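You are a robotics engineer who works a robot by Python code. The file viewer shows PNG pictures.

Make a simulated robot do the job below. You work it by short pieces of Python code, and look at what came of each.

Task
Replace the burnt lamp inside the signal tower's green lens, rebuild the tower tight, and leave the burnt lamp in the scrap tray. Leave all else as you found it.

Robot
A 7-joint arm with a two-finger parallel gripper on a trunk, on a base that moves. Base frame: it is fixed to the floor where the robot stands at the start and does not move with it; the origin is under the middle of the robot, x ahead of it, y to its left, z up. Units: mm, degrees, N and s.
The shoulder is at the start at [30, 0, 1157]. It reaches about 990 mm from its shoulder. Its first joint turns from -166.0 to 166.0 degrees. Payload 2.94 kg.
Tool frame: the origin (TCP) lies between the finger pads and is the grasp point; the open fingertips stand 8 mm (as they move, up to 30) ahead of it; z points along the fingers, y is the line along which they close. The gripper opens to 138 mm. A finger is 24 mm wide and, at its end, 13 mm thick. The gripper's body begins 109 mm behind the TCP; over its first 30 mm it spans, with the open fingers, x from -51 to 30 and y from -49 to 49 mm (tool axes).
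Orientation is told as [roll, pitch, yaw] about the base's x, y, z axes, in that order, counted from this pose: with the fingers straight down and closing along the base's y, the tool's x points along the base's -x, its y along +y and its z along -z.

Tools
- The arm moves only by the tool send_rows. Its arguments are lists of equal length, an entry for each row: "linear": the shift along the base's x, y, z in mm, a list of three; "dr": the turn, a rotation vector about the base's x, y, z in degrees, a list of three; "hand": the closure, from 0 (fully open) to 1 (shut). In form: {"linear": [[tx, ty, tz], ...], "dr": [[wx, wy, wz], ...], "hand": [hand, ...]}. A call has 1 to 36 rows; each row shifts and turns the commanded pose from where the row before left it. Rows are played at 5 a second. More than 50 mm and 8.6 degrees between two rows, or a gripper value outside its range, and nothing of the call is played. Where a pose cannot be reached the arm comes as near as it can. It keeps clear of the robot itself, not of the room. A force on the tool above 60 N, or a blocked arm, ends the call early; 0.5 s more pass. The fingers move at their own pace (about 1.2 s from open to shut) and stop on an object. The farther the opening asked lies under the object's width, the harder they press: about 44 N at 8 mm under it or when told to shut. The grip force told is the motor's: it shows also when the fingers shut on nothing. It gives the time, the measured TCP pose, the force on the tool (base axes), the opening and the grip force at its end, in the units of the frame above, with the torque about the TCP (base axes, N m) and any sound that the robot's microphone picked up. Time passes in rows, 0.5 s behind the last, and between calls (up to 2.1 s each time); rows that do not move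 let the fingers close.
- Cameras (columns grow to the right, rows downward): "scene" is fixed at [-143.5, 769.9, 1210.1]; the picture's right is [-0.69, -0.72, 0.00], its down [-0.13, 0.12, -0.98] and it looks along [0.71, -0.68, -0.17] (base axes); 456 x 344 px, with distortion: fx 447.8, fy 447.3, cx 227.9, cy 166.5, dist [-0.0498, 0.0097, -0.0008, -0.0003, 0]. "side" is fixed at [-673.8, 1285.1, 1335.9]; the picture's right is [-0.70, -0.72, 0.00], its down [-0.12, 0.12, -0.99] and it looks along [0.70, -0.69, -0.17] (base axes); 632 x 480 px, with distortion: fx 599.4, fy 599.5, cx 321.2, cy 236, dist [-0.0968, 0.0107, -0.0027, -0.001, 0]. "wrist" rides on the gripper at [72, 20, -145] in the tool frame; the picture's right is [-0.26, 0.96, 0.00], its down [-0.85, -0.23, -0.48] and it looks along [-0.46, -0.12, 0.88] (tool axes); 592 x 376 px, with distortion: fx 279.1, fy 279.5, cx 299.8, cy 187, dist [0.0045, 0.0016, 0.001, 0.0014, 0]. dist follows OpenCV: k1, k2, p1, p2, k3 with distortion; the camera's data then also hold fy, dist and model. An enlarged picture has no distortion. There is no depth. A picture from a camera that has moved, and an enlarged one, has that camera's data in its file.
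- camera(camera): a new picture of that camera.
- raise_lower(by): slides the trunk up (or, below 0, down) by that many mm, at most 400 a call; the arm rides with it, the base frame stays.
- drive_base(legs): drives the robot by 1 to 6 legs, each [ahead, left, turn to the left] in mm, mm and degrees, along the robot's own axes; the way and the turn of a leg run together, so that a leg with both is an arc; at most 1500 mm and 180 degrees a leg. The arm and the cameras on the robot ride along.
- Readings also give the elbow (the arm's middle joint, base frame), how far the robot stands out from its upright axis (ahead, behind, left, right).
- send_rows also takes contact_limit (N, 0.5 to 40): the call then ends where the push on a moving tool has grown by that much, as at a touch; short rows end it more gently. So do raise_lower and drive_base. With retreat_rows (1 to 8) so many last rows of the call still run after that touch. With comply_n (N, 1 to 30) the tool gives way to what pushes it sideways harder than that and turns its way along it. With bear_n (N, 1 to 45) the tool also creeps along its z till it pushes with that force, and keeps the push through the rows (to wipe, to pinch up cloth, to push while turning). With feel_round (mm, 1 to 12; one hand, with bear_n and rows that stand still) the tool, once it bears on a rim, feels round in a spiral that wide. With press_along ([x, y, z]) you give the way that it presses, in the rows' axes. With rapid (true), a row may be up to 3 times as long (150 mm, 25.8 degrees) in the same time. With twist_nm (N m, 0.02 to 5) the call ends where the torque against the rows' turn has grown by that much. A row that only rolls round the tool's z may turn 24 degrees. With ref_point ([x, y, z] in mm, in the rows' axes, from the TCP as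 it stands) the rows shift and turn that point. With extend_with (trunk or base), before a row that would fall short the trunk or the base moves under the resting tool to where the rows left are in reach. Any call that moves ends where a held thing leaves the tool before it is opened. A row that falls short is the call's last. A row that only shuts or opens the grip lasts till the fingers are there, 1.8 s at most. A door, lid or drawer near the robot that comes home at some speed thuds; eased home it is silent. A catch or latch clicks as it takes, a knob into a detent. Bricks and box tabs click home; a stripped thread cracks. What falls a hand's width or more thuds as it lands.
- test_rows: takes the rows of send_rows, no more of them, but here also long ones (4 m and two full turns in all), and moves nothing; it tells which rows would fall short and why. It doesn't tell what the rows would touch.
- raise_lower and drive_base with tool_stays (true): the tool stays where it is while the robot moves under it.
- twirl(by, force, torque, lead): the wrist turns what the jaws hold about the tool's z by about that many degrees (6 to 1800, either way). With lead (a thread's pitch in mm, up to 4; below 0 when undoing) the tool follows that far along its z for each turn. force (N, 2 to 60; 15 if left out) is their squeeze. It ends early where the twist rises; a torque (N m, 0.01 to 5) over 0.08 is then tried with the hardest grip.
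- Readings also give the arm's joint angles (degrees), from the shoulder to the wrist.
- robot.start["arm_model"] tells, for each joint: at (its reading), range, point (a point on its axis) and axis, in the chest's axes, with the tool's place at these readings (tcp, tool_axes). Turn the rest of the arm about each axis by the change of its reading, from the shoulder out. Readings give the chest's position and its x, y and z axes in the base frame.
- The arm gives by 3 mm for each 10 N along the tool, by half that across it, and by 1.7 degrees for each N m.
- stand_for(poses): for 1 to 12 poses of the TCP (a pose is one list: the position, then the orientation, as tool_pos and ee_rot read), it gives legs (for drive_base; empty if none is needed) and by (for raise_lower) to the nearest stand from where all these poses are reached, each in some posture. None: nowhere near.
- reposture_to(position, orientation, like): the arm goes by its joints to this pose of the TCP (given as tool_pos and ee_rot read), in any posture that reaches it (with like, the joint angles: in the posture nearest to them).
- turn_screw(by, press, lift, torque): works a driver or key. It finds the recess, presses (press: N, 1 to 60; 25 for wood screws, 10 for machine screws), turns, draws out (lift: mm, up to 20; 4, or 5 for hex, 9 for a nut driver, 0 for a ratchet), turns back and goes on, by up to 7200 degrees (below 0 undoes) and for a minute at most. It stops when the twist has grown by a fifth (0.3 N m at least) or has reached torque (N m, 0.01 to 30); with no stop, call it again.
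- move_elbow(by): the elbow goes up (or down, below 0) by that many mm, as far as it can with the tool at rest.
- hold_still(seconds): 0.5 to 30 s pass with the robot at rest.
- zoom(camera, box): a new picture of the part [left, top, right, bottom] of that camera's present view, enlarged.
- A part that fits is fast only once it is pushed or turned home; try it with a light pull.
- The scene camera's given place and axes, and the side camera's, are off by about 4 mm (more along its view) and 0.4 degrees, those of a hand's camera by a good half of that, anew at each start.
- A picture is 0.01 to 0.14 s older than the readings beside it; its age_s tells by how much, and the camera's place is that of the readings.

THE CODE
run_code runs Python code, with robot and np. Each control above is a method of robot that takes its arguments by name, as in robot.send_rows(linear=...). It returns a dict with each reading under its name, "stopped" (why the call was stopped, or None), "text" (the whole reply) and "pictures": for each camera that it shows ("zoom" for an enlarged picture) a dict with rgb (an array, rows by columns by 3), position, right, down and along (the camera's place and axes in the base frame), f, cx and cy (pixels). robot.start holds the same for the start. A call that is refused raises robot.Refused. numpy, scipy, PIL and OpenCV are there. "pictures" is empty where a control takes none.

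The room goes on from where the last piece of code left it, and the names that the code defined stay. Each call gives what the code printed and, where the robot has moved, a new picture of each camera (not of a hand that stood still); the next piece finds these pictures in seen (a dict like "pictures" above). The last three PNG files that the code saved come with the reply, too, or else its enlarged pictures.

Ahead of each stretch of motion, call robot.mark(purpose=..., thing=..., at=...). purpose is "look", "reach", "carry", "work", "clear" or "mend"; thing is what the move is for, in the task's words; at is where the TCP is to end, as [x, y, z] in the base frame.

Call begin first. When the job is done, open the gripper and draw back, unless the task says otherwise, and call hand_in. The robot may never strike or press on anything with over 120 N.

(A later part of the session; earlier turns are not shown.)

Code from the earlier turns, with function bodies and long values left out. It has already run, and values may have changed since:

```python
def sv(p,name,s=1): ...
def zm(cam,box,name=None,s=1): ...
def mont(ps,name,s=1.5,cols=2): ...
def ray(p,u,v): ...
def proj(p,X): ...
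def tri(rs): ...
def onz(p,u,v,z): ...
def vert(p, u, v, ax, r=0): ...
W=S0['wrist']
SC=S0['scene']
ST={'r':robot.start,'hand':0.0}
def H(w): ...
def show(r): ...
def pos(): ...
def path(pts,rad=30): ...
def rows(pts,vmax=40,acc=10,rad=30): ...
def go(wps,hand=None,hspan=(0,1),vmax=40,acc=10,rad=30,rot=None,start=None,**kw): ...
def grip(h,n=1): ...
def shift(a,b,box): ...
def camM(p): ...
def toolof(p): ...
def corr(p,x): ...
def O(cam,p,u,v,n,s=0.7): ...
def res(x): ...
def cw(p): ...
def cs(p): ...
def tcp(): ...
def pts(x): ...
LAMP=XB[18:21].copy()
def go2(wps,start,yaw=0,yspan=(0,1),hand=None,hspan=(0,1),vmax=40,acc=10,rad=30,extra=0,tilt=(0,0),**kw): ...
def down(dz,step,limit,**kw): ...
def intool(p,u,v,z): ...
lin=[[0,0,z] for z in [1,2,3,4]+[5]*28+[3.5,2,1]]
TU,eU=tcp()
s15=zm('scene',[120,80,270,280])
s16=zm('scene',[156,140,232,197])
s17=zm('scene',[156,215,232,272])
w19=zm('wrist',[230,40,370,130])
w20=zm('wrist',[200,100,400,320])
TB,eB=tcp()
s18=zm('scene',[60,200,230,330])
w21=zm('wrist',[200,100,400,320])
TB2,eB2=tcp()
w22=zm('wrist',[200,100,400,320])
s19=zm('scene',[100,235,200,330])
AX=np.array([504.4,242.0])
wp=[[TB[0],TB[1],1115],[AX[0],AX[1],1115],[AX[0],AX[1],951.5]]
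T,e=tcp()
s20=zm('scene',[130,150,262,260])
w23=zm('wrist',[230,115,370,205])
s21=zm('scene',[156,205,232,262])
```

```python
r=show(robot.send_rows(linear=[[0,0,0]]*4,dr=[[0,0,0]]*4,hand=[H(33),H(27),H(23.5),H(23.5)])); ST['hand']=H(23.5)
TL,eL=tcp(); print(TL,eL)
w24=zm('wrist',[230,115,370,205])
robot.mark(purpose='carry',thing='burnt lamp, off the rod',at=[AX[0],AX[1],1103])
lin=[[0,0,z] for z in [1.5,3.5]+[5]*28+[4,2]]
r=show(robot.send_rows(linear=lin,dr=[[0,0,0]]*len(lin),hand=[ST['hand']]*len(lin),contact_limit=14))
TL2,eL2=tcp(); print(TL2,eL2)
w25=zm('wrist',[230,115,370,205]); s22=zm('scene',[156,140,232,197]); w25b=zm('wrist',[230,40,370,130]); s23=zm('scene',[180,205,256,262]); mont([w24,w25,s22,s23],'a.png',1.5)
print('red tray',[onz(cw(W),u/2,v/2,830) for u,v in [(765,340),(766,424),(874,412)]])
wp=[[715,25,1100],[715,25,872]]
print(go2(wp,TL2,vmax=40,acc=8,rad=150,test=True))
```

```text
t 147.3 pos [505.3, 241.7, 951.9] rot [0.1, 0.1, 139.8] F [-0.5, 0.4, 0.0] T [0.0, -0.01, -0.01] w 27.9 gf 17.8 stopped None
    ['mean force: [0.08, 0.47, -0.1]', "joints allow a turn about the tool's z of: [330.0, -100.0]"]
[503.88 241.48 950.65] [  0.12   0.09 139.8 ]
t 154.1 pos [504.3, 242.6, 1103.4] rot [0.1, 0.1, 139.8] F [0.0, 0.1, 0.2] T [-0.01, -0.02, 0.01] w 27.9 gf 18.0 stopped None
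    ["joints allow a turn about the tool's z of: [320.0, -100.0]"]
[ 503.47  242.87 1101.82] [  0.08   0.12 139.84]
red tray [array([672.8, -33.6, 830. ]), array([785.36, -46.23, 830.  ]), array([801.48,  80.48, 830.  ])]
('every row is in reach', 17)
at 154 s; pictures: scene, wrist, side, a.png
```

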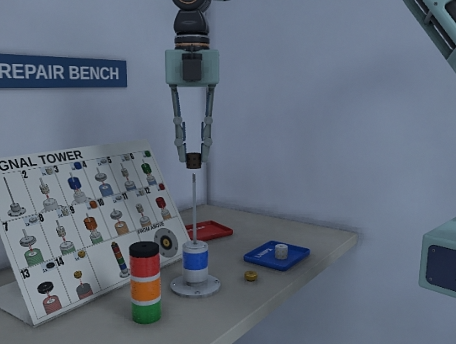

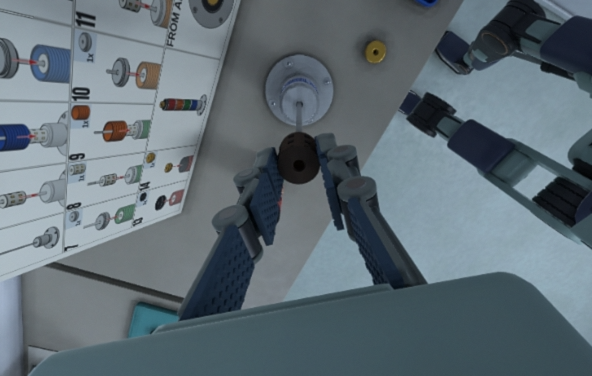

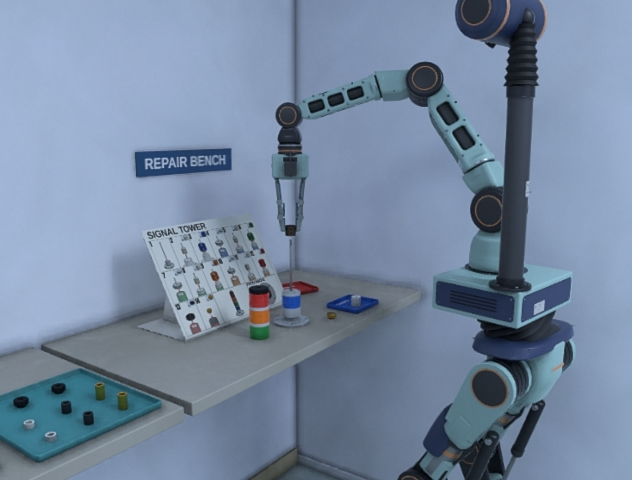

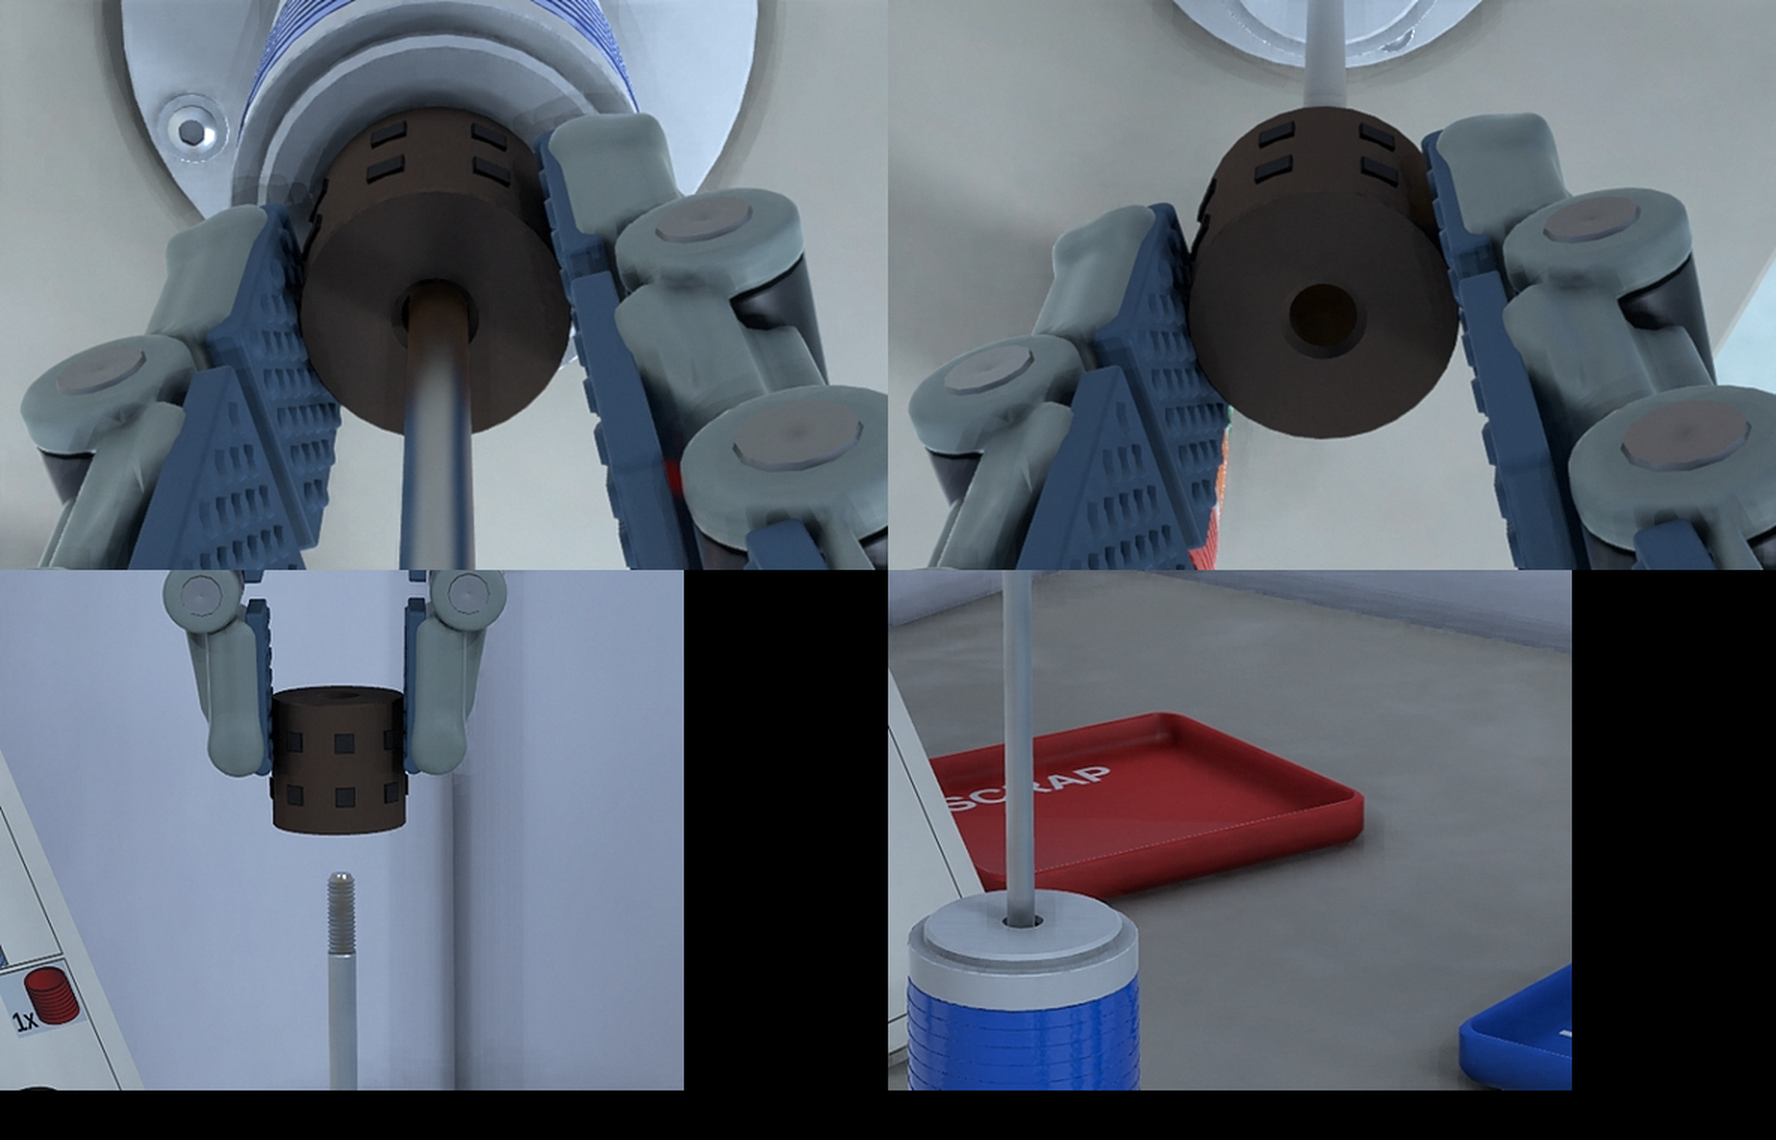

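```python
print('chart top corner',tri([ray(cs(SC),441/3,417/3),ray(cw(W),1120/2,553/2)]))
robot.mark(purpose='carry',thing='burnt lamp to the scrap tray',at=[720,22,863])
wp=[[720,22,1100],[720,22,872]]
print(go2(wp,TL2,vmax=40,acc=8,rad=150,test=True))
r=go2(wp,TL2,vmax=40,acc=8,rad=150)
print(tcp(),r['joint angles'])
r=down(14,1.5,3)
TX,eX=tcp(); print(TX,eX)
s24=zm('scene',[170,190,260,258]); sv(s24,'a.png',2)
```

```text
chart top corner (array([ 787.68,  156.17, 1082.51]), [0.7202576525262846, 0.720257652526537])
('every row is in reach', 18)
t 158.2 pos [721.1, 22.6, 872.4] rot [0.2, 0.1, 139.8] F [-0.3, 0.9, 0.2] T [-0.02, 0.02, -0.01] w 27.9 gf 17.6 stopped None
    ["joints allow a turn about the tool's z of: [320.0, -50.0]"]
(array([720.37,  22.09, 872.23]), array([  0.08,   0.11, 139.83])) [6.4, 73.5, 26.1, 39.1, -26.6, 71.2, -129.2]
t 160.2 pos [721.4, 22.4, 865.6] rot [0.1, 0.1, 139.8] F [0.0, 0.2, 0.6] T [-0.01, -0.01, 0.02] w 27.9 gf 17.9 stopped stopped in row 8: the force on the tool changed by as much as was asked; the commanded pose now lies on the row's line, as far along as the tool got
    ["joints allow a turn about the tool's z of: [320.0, -50.0]", "stopped in row 8: the force on the tool changed by as much as was asked; the commanded pose now lies on the row's line, as far along as the tool got"]
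[720.62  22.53 864.71] [  0.     0.07 139.92]
at 160 s; pictures: scene, wrist, side, a.png
```

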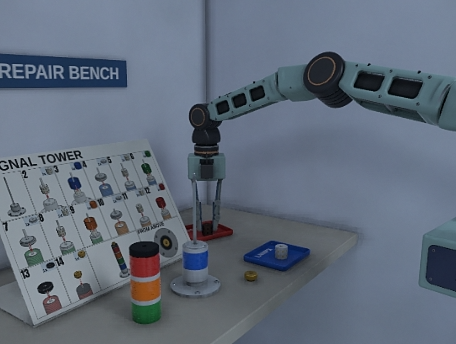

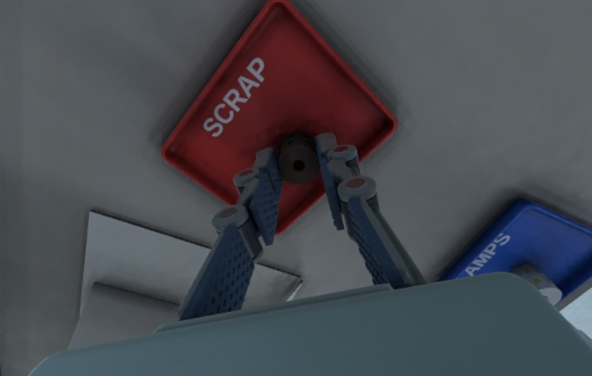

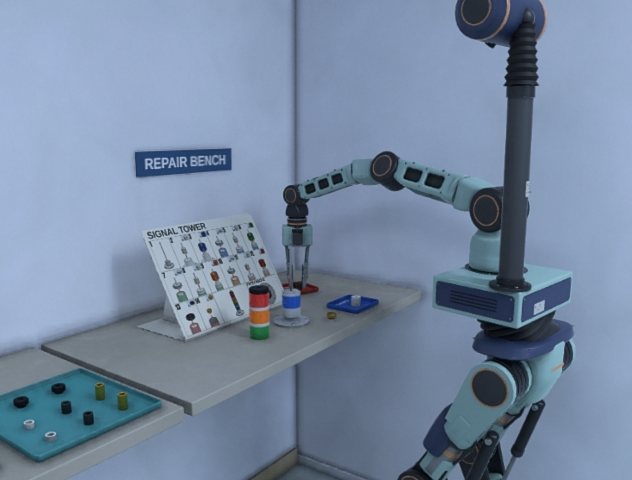

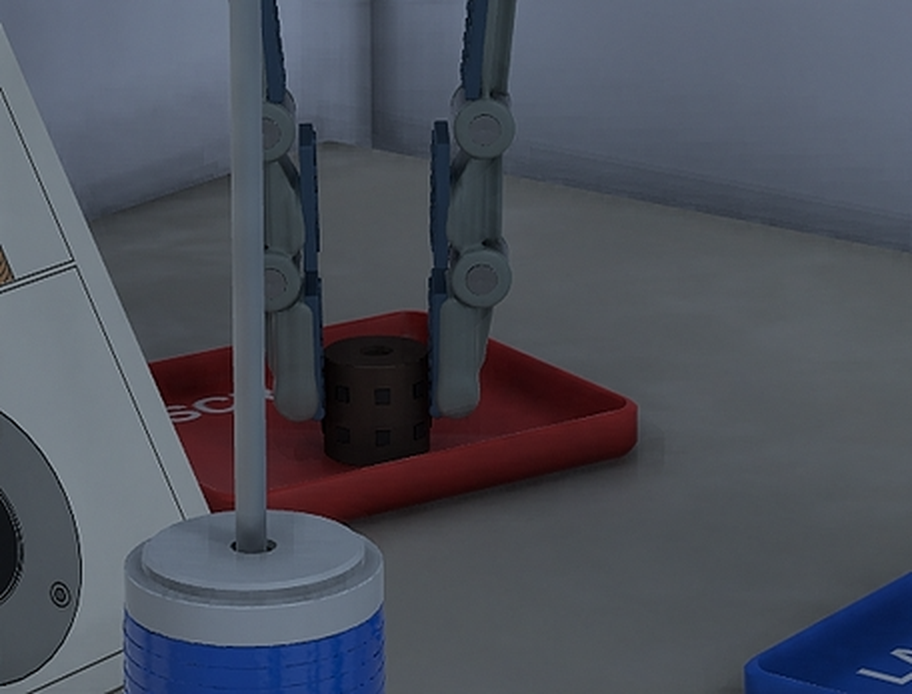

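```python
robot.mark(purpose='clear',thing='burnt lamp',at=[TX[0],TX[1],900])
r=show(robot.send_rows(linear=[[0,0,0]]*2,dr=[[0,0,0]]*2,hand=[H(32),H(44)])); ST['hand']=H(44)
robot.mark(purpose='reach',thing='new lamp',at=[LAMP[0],LAMP[1],864.5])
wp=[[TX[0],TX[1],935],[LAMP[0],LAMP[1],935],[LAMP[0],LAMP[1],864.5]]
r=go2(wp,TX,vmax=34,acc=7,rad=[45,40],extra=1)
T,e=tcp(); print(T,e)
w26=zm('wrist',[230,115,370,205]); s25=zm('scene',[243,222,319,279]); mont([s25,w26],'a.png',1.6)
```

```text
t 161.2 pos [721.4, 22.4, 865.4] rot [0.1, 0.1, 139.8] F [-0.4, 0.3, -0.5] T [0.0, -0.02, 0.02] w 43.5 gf 0.0 stopped None
    ['mean force: [-0.18, 0.17, 0.11]', "joints allow a turn about the tool's z of: [320.0, -50.0]"]
t 164.6 pos [480.8, 4.9, 864.9] rot [0.2, 0.1, 139.8] F [-0.1, 0.3, 0.0] T [-0.01, 0.0, -0.04] w 43.5 gf 0.1 stopped None
    ["joints allow a turn about the tool's z of: [360.0, -80.0]"]
[481.03   5.74 864.77] [  0.07   0.09 139.85]
at 165 s; pictures: scene, wrist, side, a.png
```

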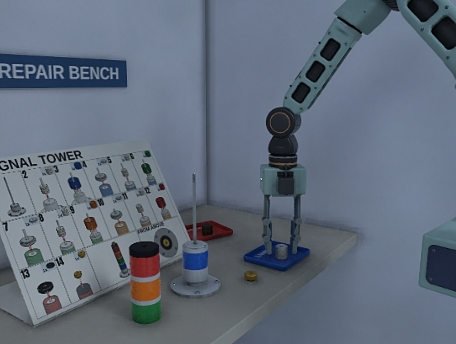

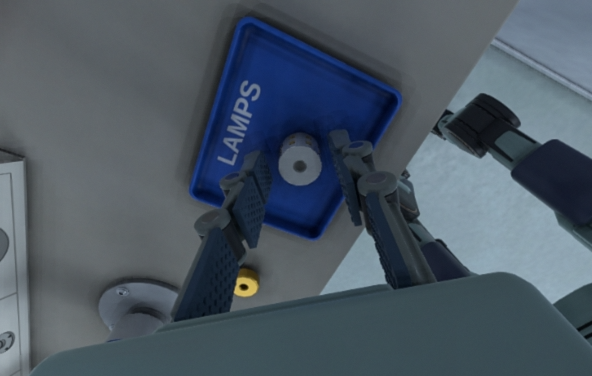

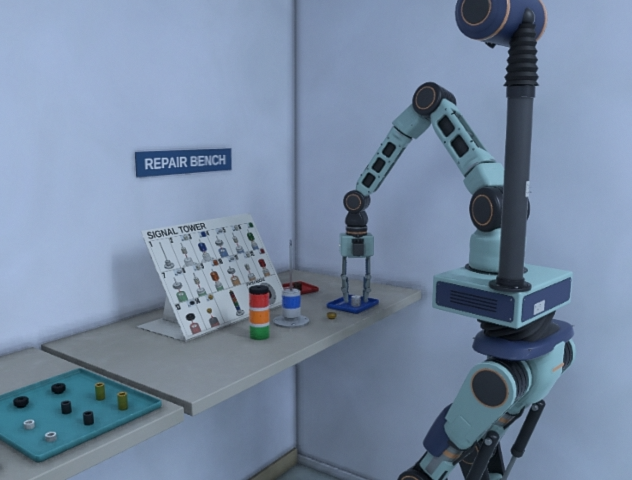

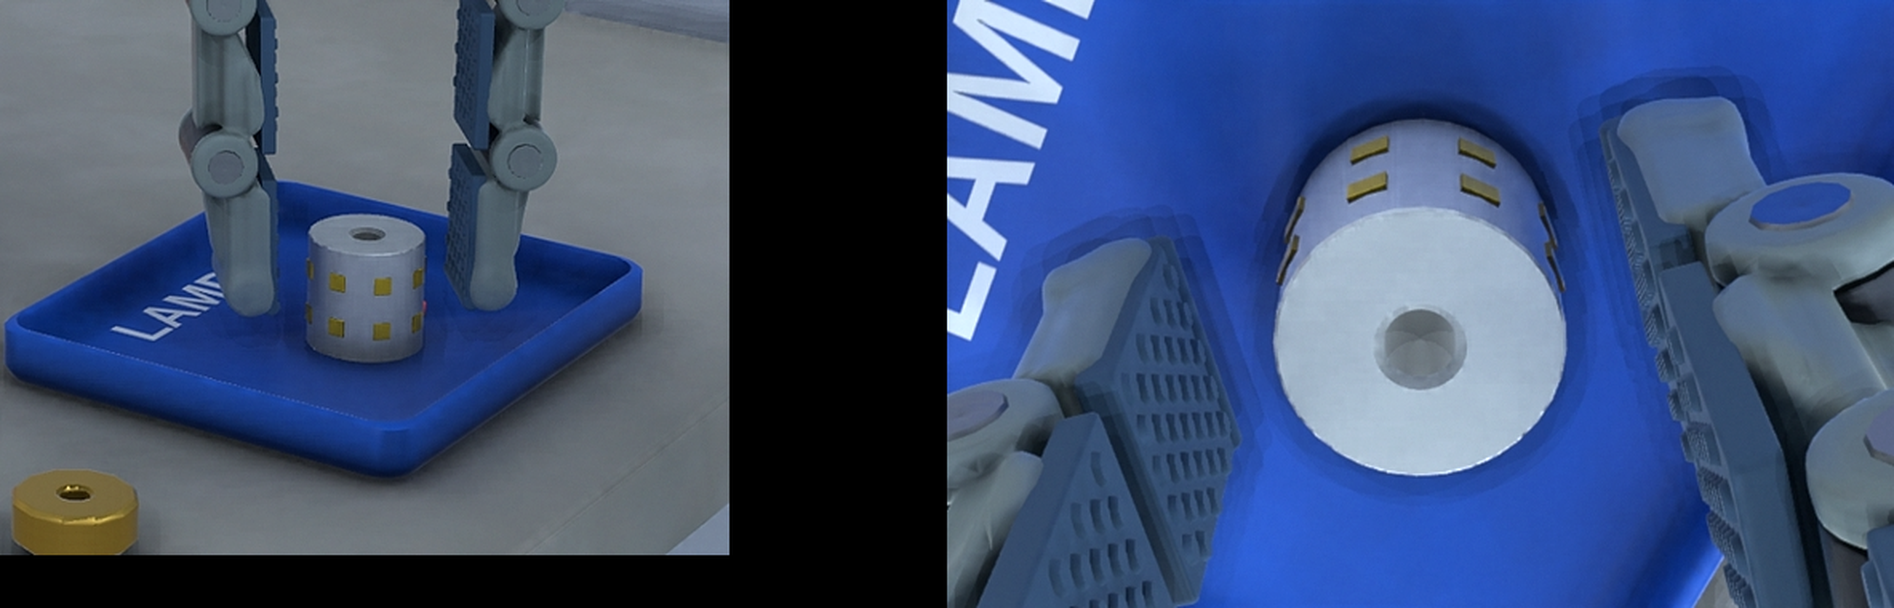

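```python
r=show(robot.send_rows(linear=[[0,0,0]]*4,dr=[[0,0,0]]*4,hand=[H(33),H(27),H(23),H(23)])); ST['hand']=H(23)
TG,eG=tcp(); print(TG,eG)
w27=zm('wrist',[230,115,370,205]); mont([w25,w27],'b.png',1.5)
robot.mark(purpose='carry',thing='new lamp onto the rod',at=[AX[0],AX[1],951])
# keep the commanded pose as the reference: it was (LAMP, 864.5)
wp=[[LAMP[0],LAMP[1],1125],[AX[0]+0.3,AX[1]-0.3,1125],[AX[0]+0.3,AX[1]-0.3,1096]]
r=go2(wp,[LAMP[0],LAMP[1],864.5],vmax=38,acc=7,rad=[170,25],extra=2)
T,e=tcp(); print(T,e)
w28=zm('wrist',[230,115,370,205]); s26=zm('scene',[156,140,232,197]); w29=zm('wrist',[230,40,370,130]); d26=zm('side',[238,205,344,285]); mont([s26,w28,w29,d26],'a.png',1.5)
```

```text
t 166.2 pos [479.6, 6.7, 864.9] rot [0.1, 0.1, 139.8] F [-0.6, 0.4, 0.2] T [-0.02, -0.02, -0.02] w 27.8 gf 18.4 stopped None
    ['mean force: [-0.05, -0.03, 0.06]', "joints allow a turn about the tool's z of: [360.0, -80.0]"]
[480.09   6.73 863.66] [  0.11   0.16 139.84]
t 170.3 pos [505.5, 242.3, 1096.9] rot [0.1, 0.1, 139.8] F [-0.2, 0.4, -0.3] T [0.0, 0.01, -0.03] w 27.8 gf 18.5 stopped None
    ['mean force: [-0.07, 0.15, -0.39]', "joints allow a turn about the tool's z of: [320.0, -100.0]"]
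[ 504.65  241.81 1096.09] [  0.02   0.08 139.88]
at 170 s; pictures: scene, wrist, side, b.png, a.png
```

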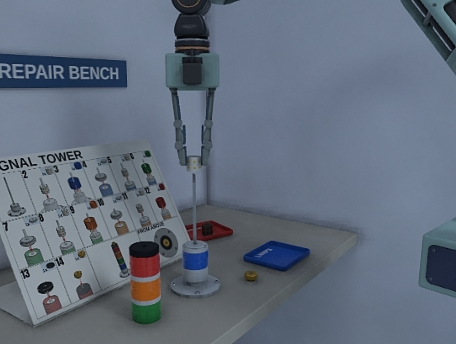

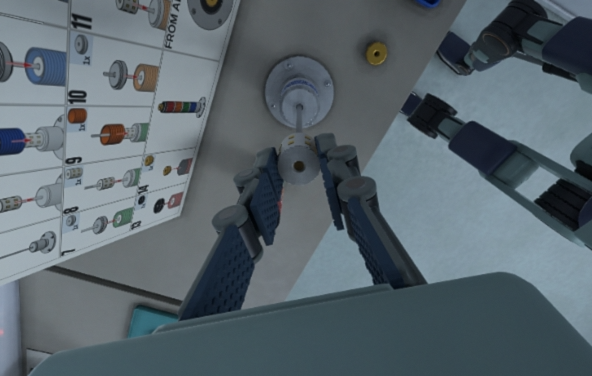

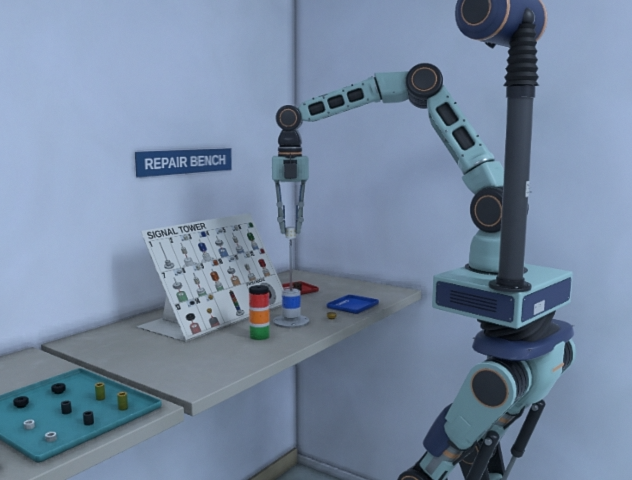

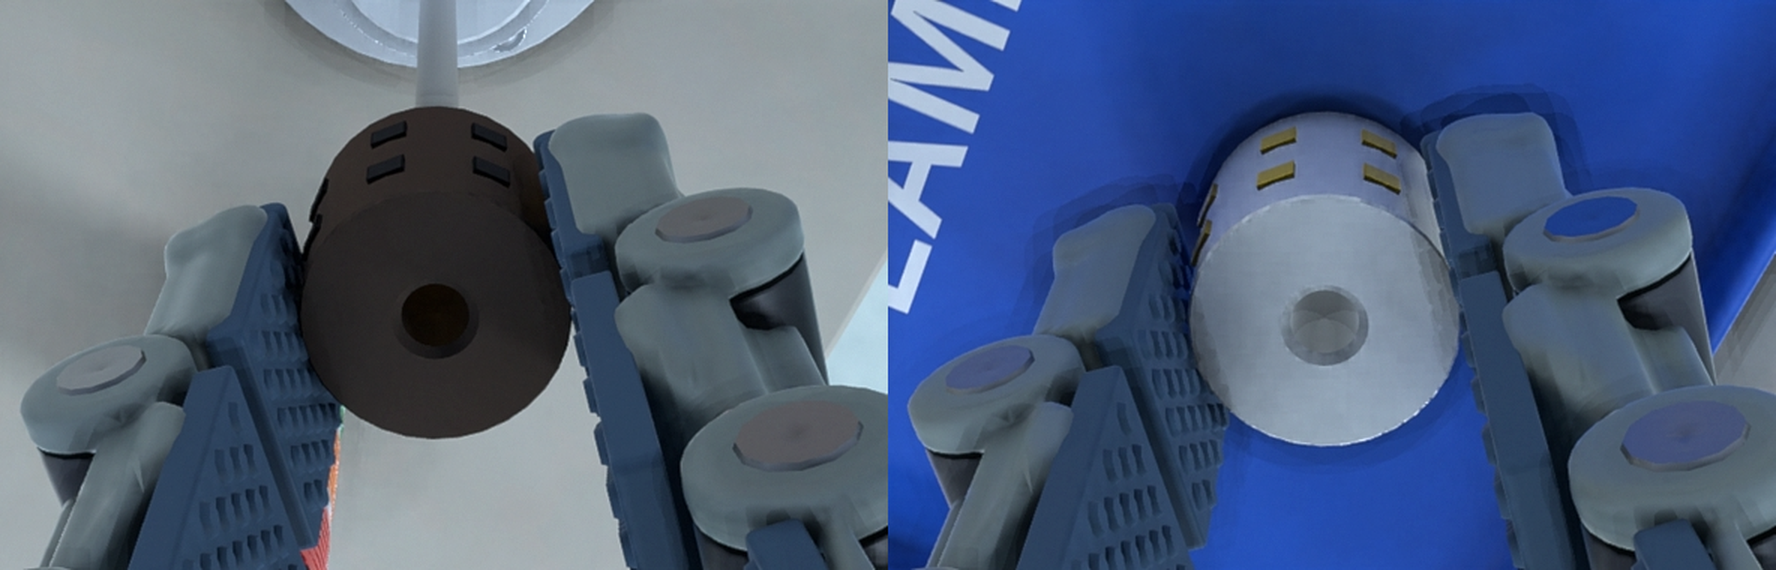

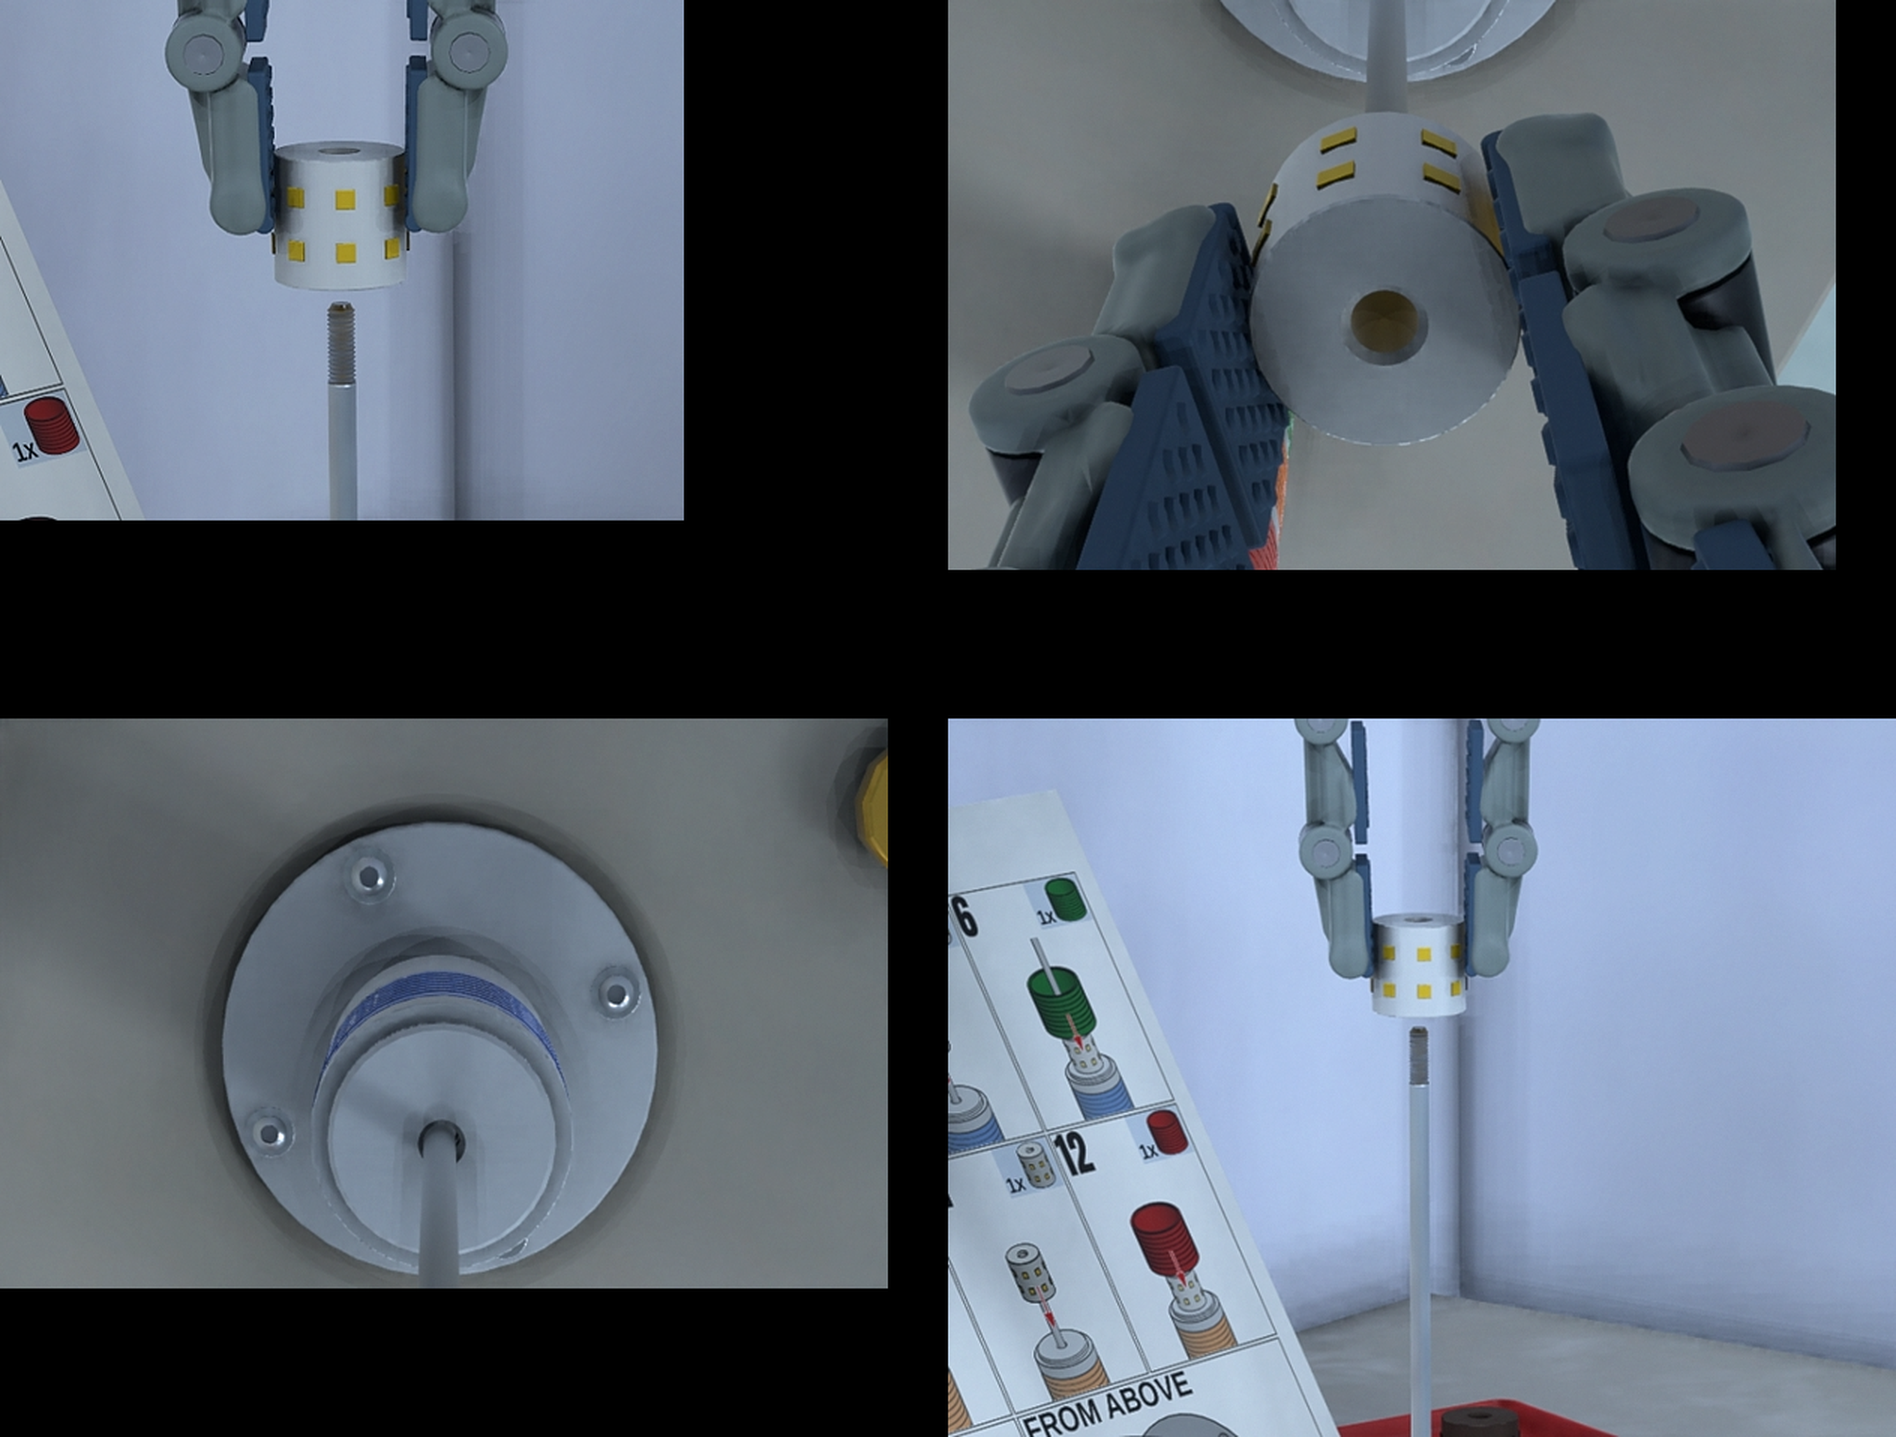

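```python
lin=[[0,0,-z] for z in [2,2,2,2,2,2.5,3.5]+[5]*24+[4,2.5]]
print(sum(l[2] for l in lin),len(lin))
r=show(robot.send_rows(linear=lin,dr=[[0,0,0]]*len(lin),hand=[ST['hand']]*len(lin),contact_limit=8))
T,e=tcp(); print(T,e)
if not r['stopped']:
    r=down(6,1.0,3)
    T,e=tcp(); print(T,e)
s27=zm('scene',[156,205,232,262]); w30=zm('wrist',[230,115,370,205]); mont([s27,w30],'a.png',1.6)
```

```text
-142.5 33
t 177.3 pos [505.1, 241.2, 954.2] rot [0.1, 0.1, 139.8] F [0.0, 1.1, -0.3] T [0.02, -0.03, 0.01] w 27.8 gf 18.9 stopped None
    ["joints allow a turn about the tool's z of: [330.0, -100.0]"]
[504.77 241.45 953.66] [  0.08   0.09 139.8 ]
t 179.1 pos [505.0, 241.0, 952.0] rot [0.1, 0.1, 139.8] F [-0.5, -0.6, 0.5] T [0.0, -0.04, 0.01] w 27.8 gf 18.3 stopped stopped in row 6: the force on the tool changed by as much as was asked; the commanded pose now lies on the row's line, as far along as the tool got
    ["joints allow a turn about the tool's z of: [330.0, -100.0]", "stopped in row 6: the force on the tool changed by as much as was asked; the commanded pose now lies on the row's line, as far along as the tool got"]
[505.76 240.64 950.88] [  0.07   0.07 139.87]
at 179 s; pictures: scene, wrist, side, a.png
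```

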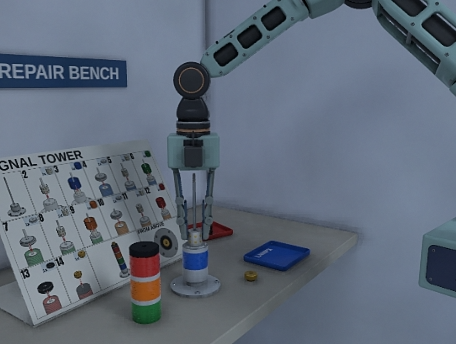

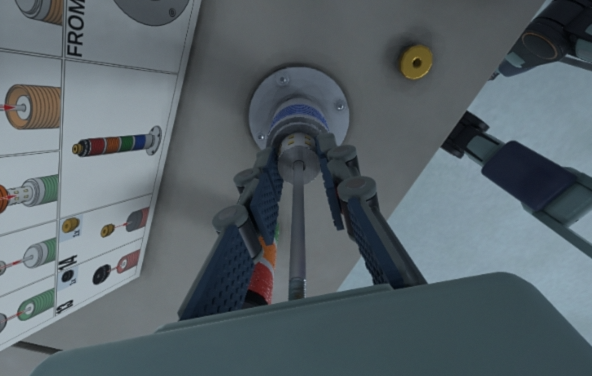

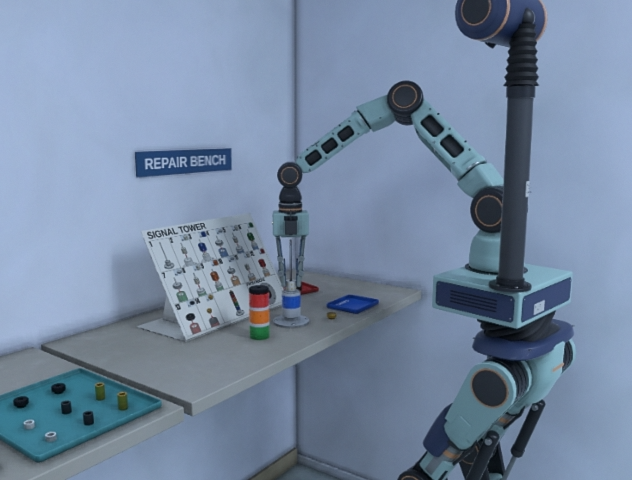

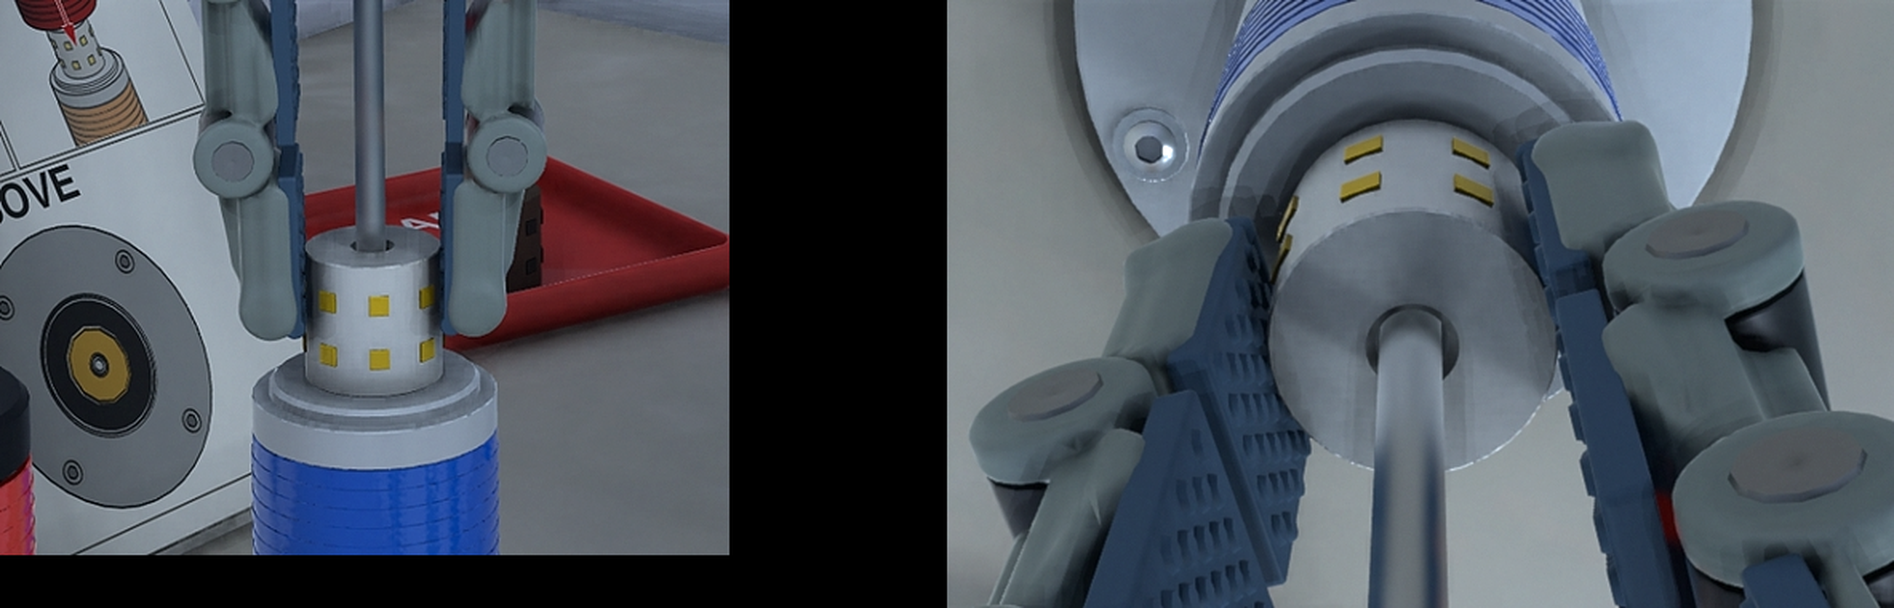

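```python
robot.mark(purpose='clear',thing='new lamp',at=[AX[0],AX[1],1100])
r=show(robot.send_rows(linear=[[0,0,0]]*2,dr=[[0,0,0]]*2,hand=[H(32),H(44)])); ST['hand']=H(44)
T0=np.array([AX[0]+0.5,AX[1]-0.6,951.0])
robot.mark(purpose='reach',thing='green lens with the stack above it',at=TB.tolist())
wp=[[T0[0],T0[1],1120],[TB[0],TB[1],1120],[TB[0],TB[1],TB[2]+0.3]]
r=go2(wp,T0,hand=H(66),hspan=(0.05,0.5),vmax=34,acc=6,rad=[40,90],extra=2)
T,e=tcp(); print(T,e,TB)
w31=zm('wrist',[200,100,400,320]); s28=zm('scene',[100,235,200,330]); mont([w22,w31,s19,s28],'a.png',1.4)
print(shift(w22,w31,(200,10,400,360)))
```

```text
t 180.1 pos [505.0, 240.9, 951.9] rot [0.1, 0.1, 139.8] F [0.3, 0.2, -0.5] T [0.0, 0.01, 0.0] w 44.2 gf 0.1 stopped None
    ['mean force: [0.08, -0.13, 0.19]', "joints allow a turn about the tool's z of: [330.0, -100.0]"]
t 184.8 pos [470.5, 377.7, 869.3] rot [0.1, 0.0, 140.0] F [0.0, -0.1, -0.5] T [0.02, 0.04, -0.01] w 65.6 gf 0.1 stopped None
    ['mean force: [-0.43, 0.17, 0.26]', "joints allow a turn about the tool's z of: [300.0, -110.0]"]
[470.15 378.35 867.98] [ -0.08   0.04 140.06] [470.57 378.6  869.18]
(array([-3.74,  3.53], dtype=float32), 0.968)
at 185 s; pictures: scene, wrist, side, a.png
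```

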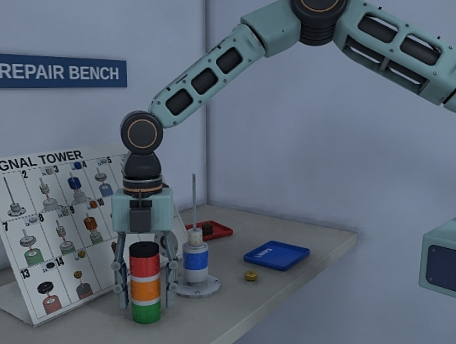

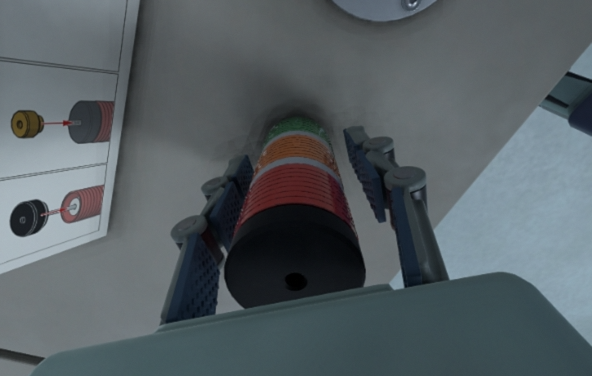

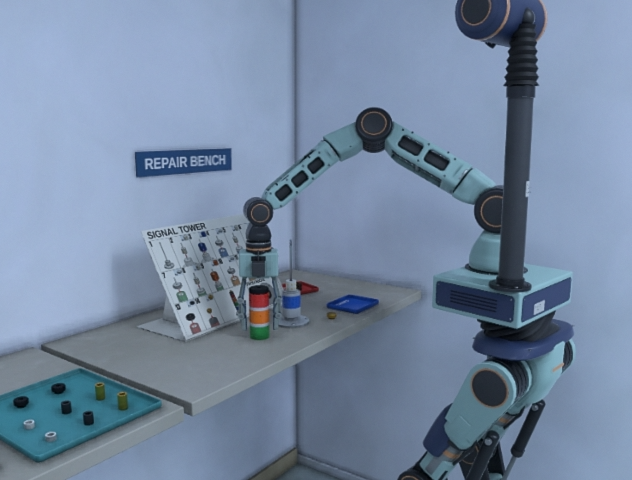

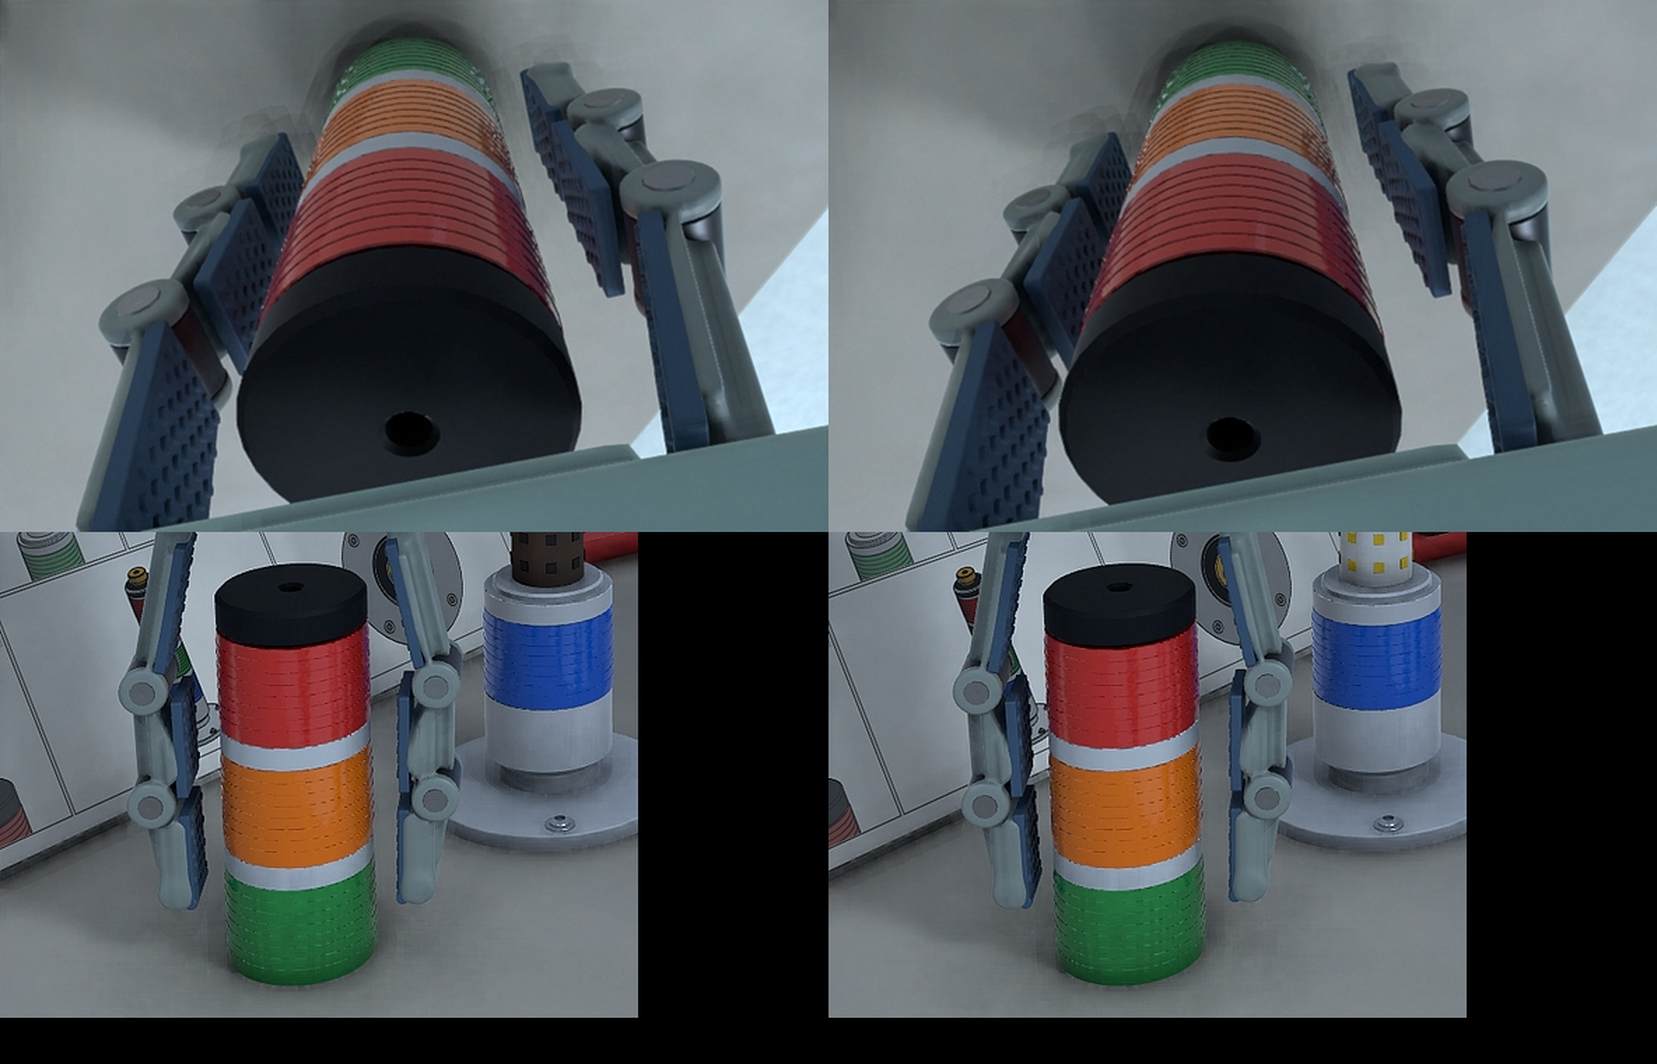

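```python
r=show(robot.send_rows(linear=[[0.35,0.4,0.2],[0.35,0.4,0.2]]+[[0,0,0]]*5,dr=[[0,0,0]]*7,hand=[H(60),H(55),H(52),H(48),H(44),H(44),H(44)])); ST['hand']=H(44)
T,e=tcp(); print(T,e)
w32=zm('wrist',[200,100,400,320]); s29=zm('scene',[100,235,200,330]); mont([w20,w32,s29],'a.png',1.4)
print(shift(w20,w32,(200,30,400,360)))
```

```text
t 187.1 pos [470.6, 379.1, 871.0] rot [0.0, 0.0, 140.0] F [0.1, 0.9, 2.5] T [-0.04, 0.02, 0.0] w 49.6 gf 27.5 stopped None
    ['mean force: [0.08, -0.02, 1.85]', "joints allow a turn about the tool's z of: [300.0, -110.0]"]
[470.7  379.03 870.74] [ -0.11   0.08 140.22]
(array([0.24, 0.74], dtype=float32), 0.923)
at 187 s; pictures: scene, wrist, side, a.png
```

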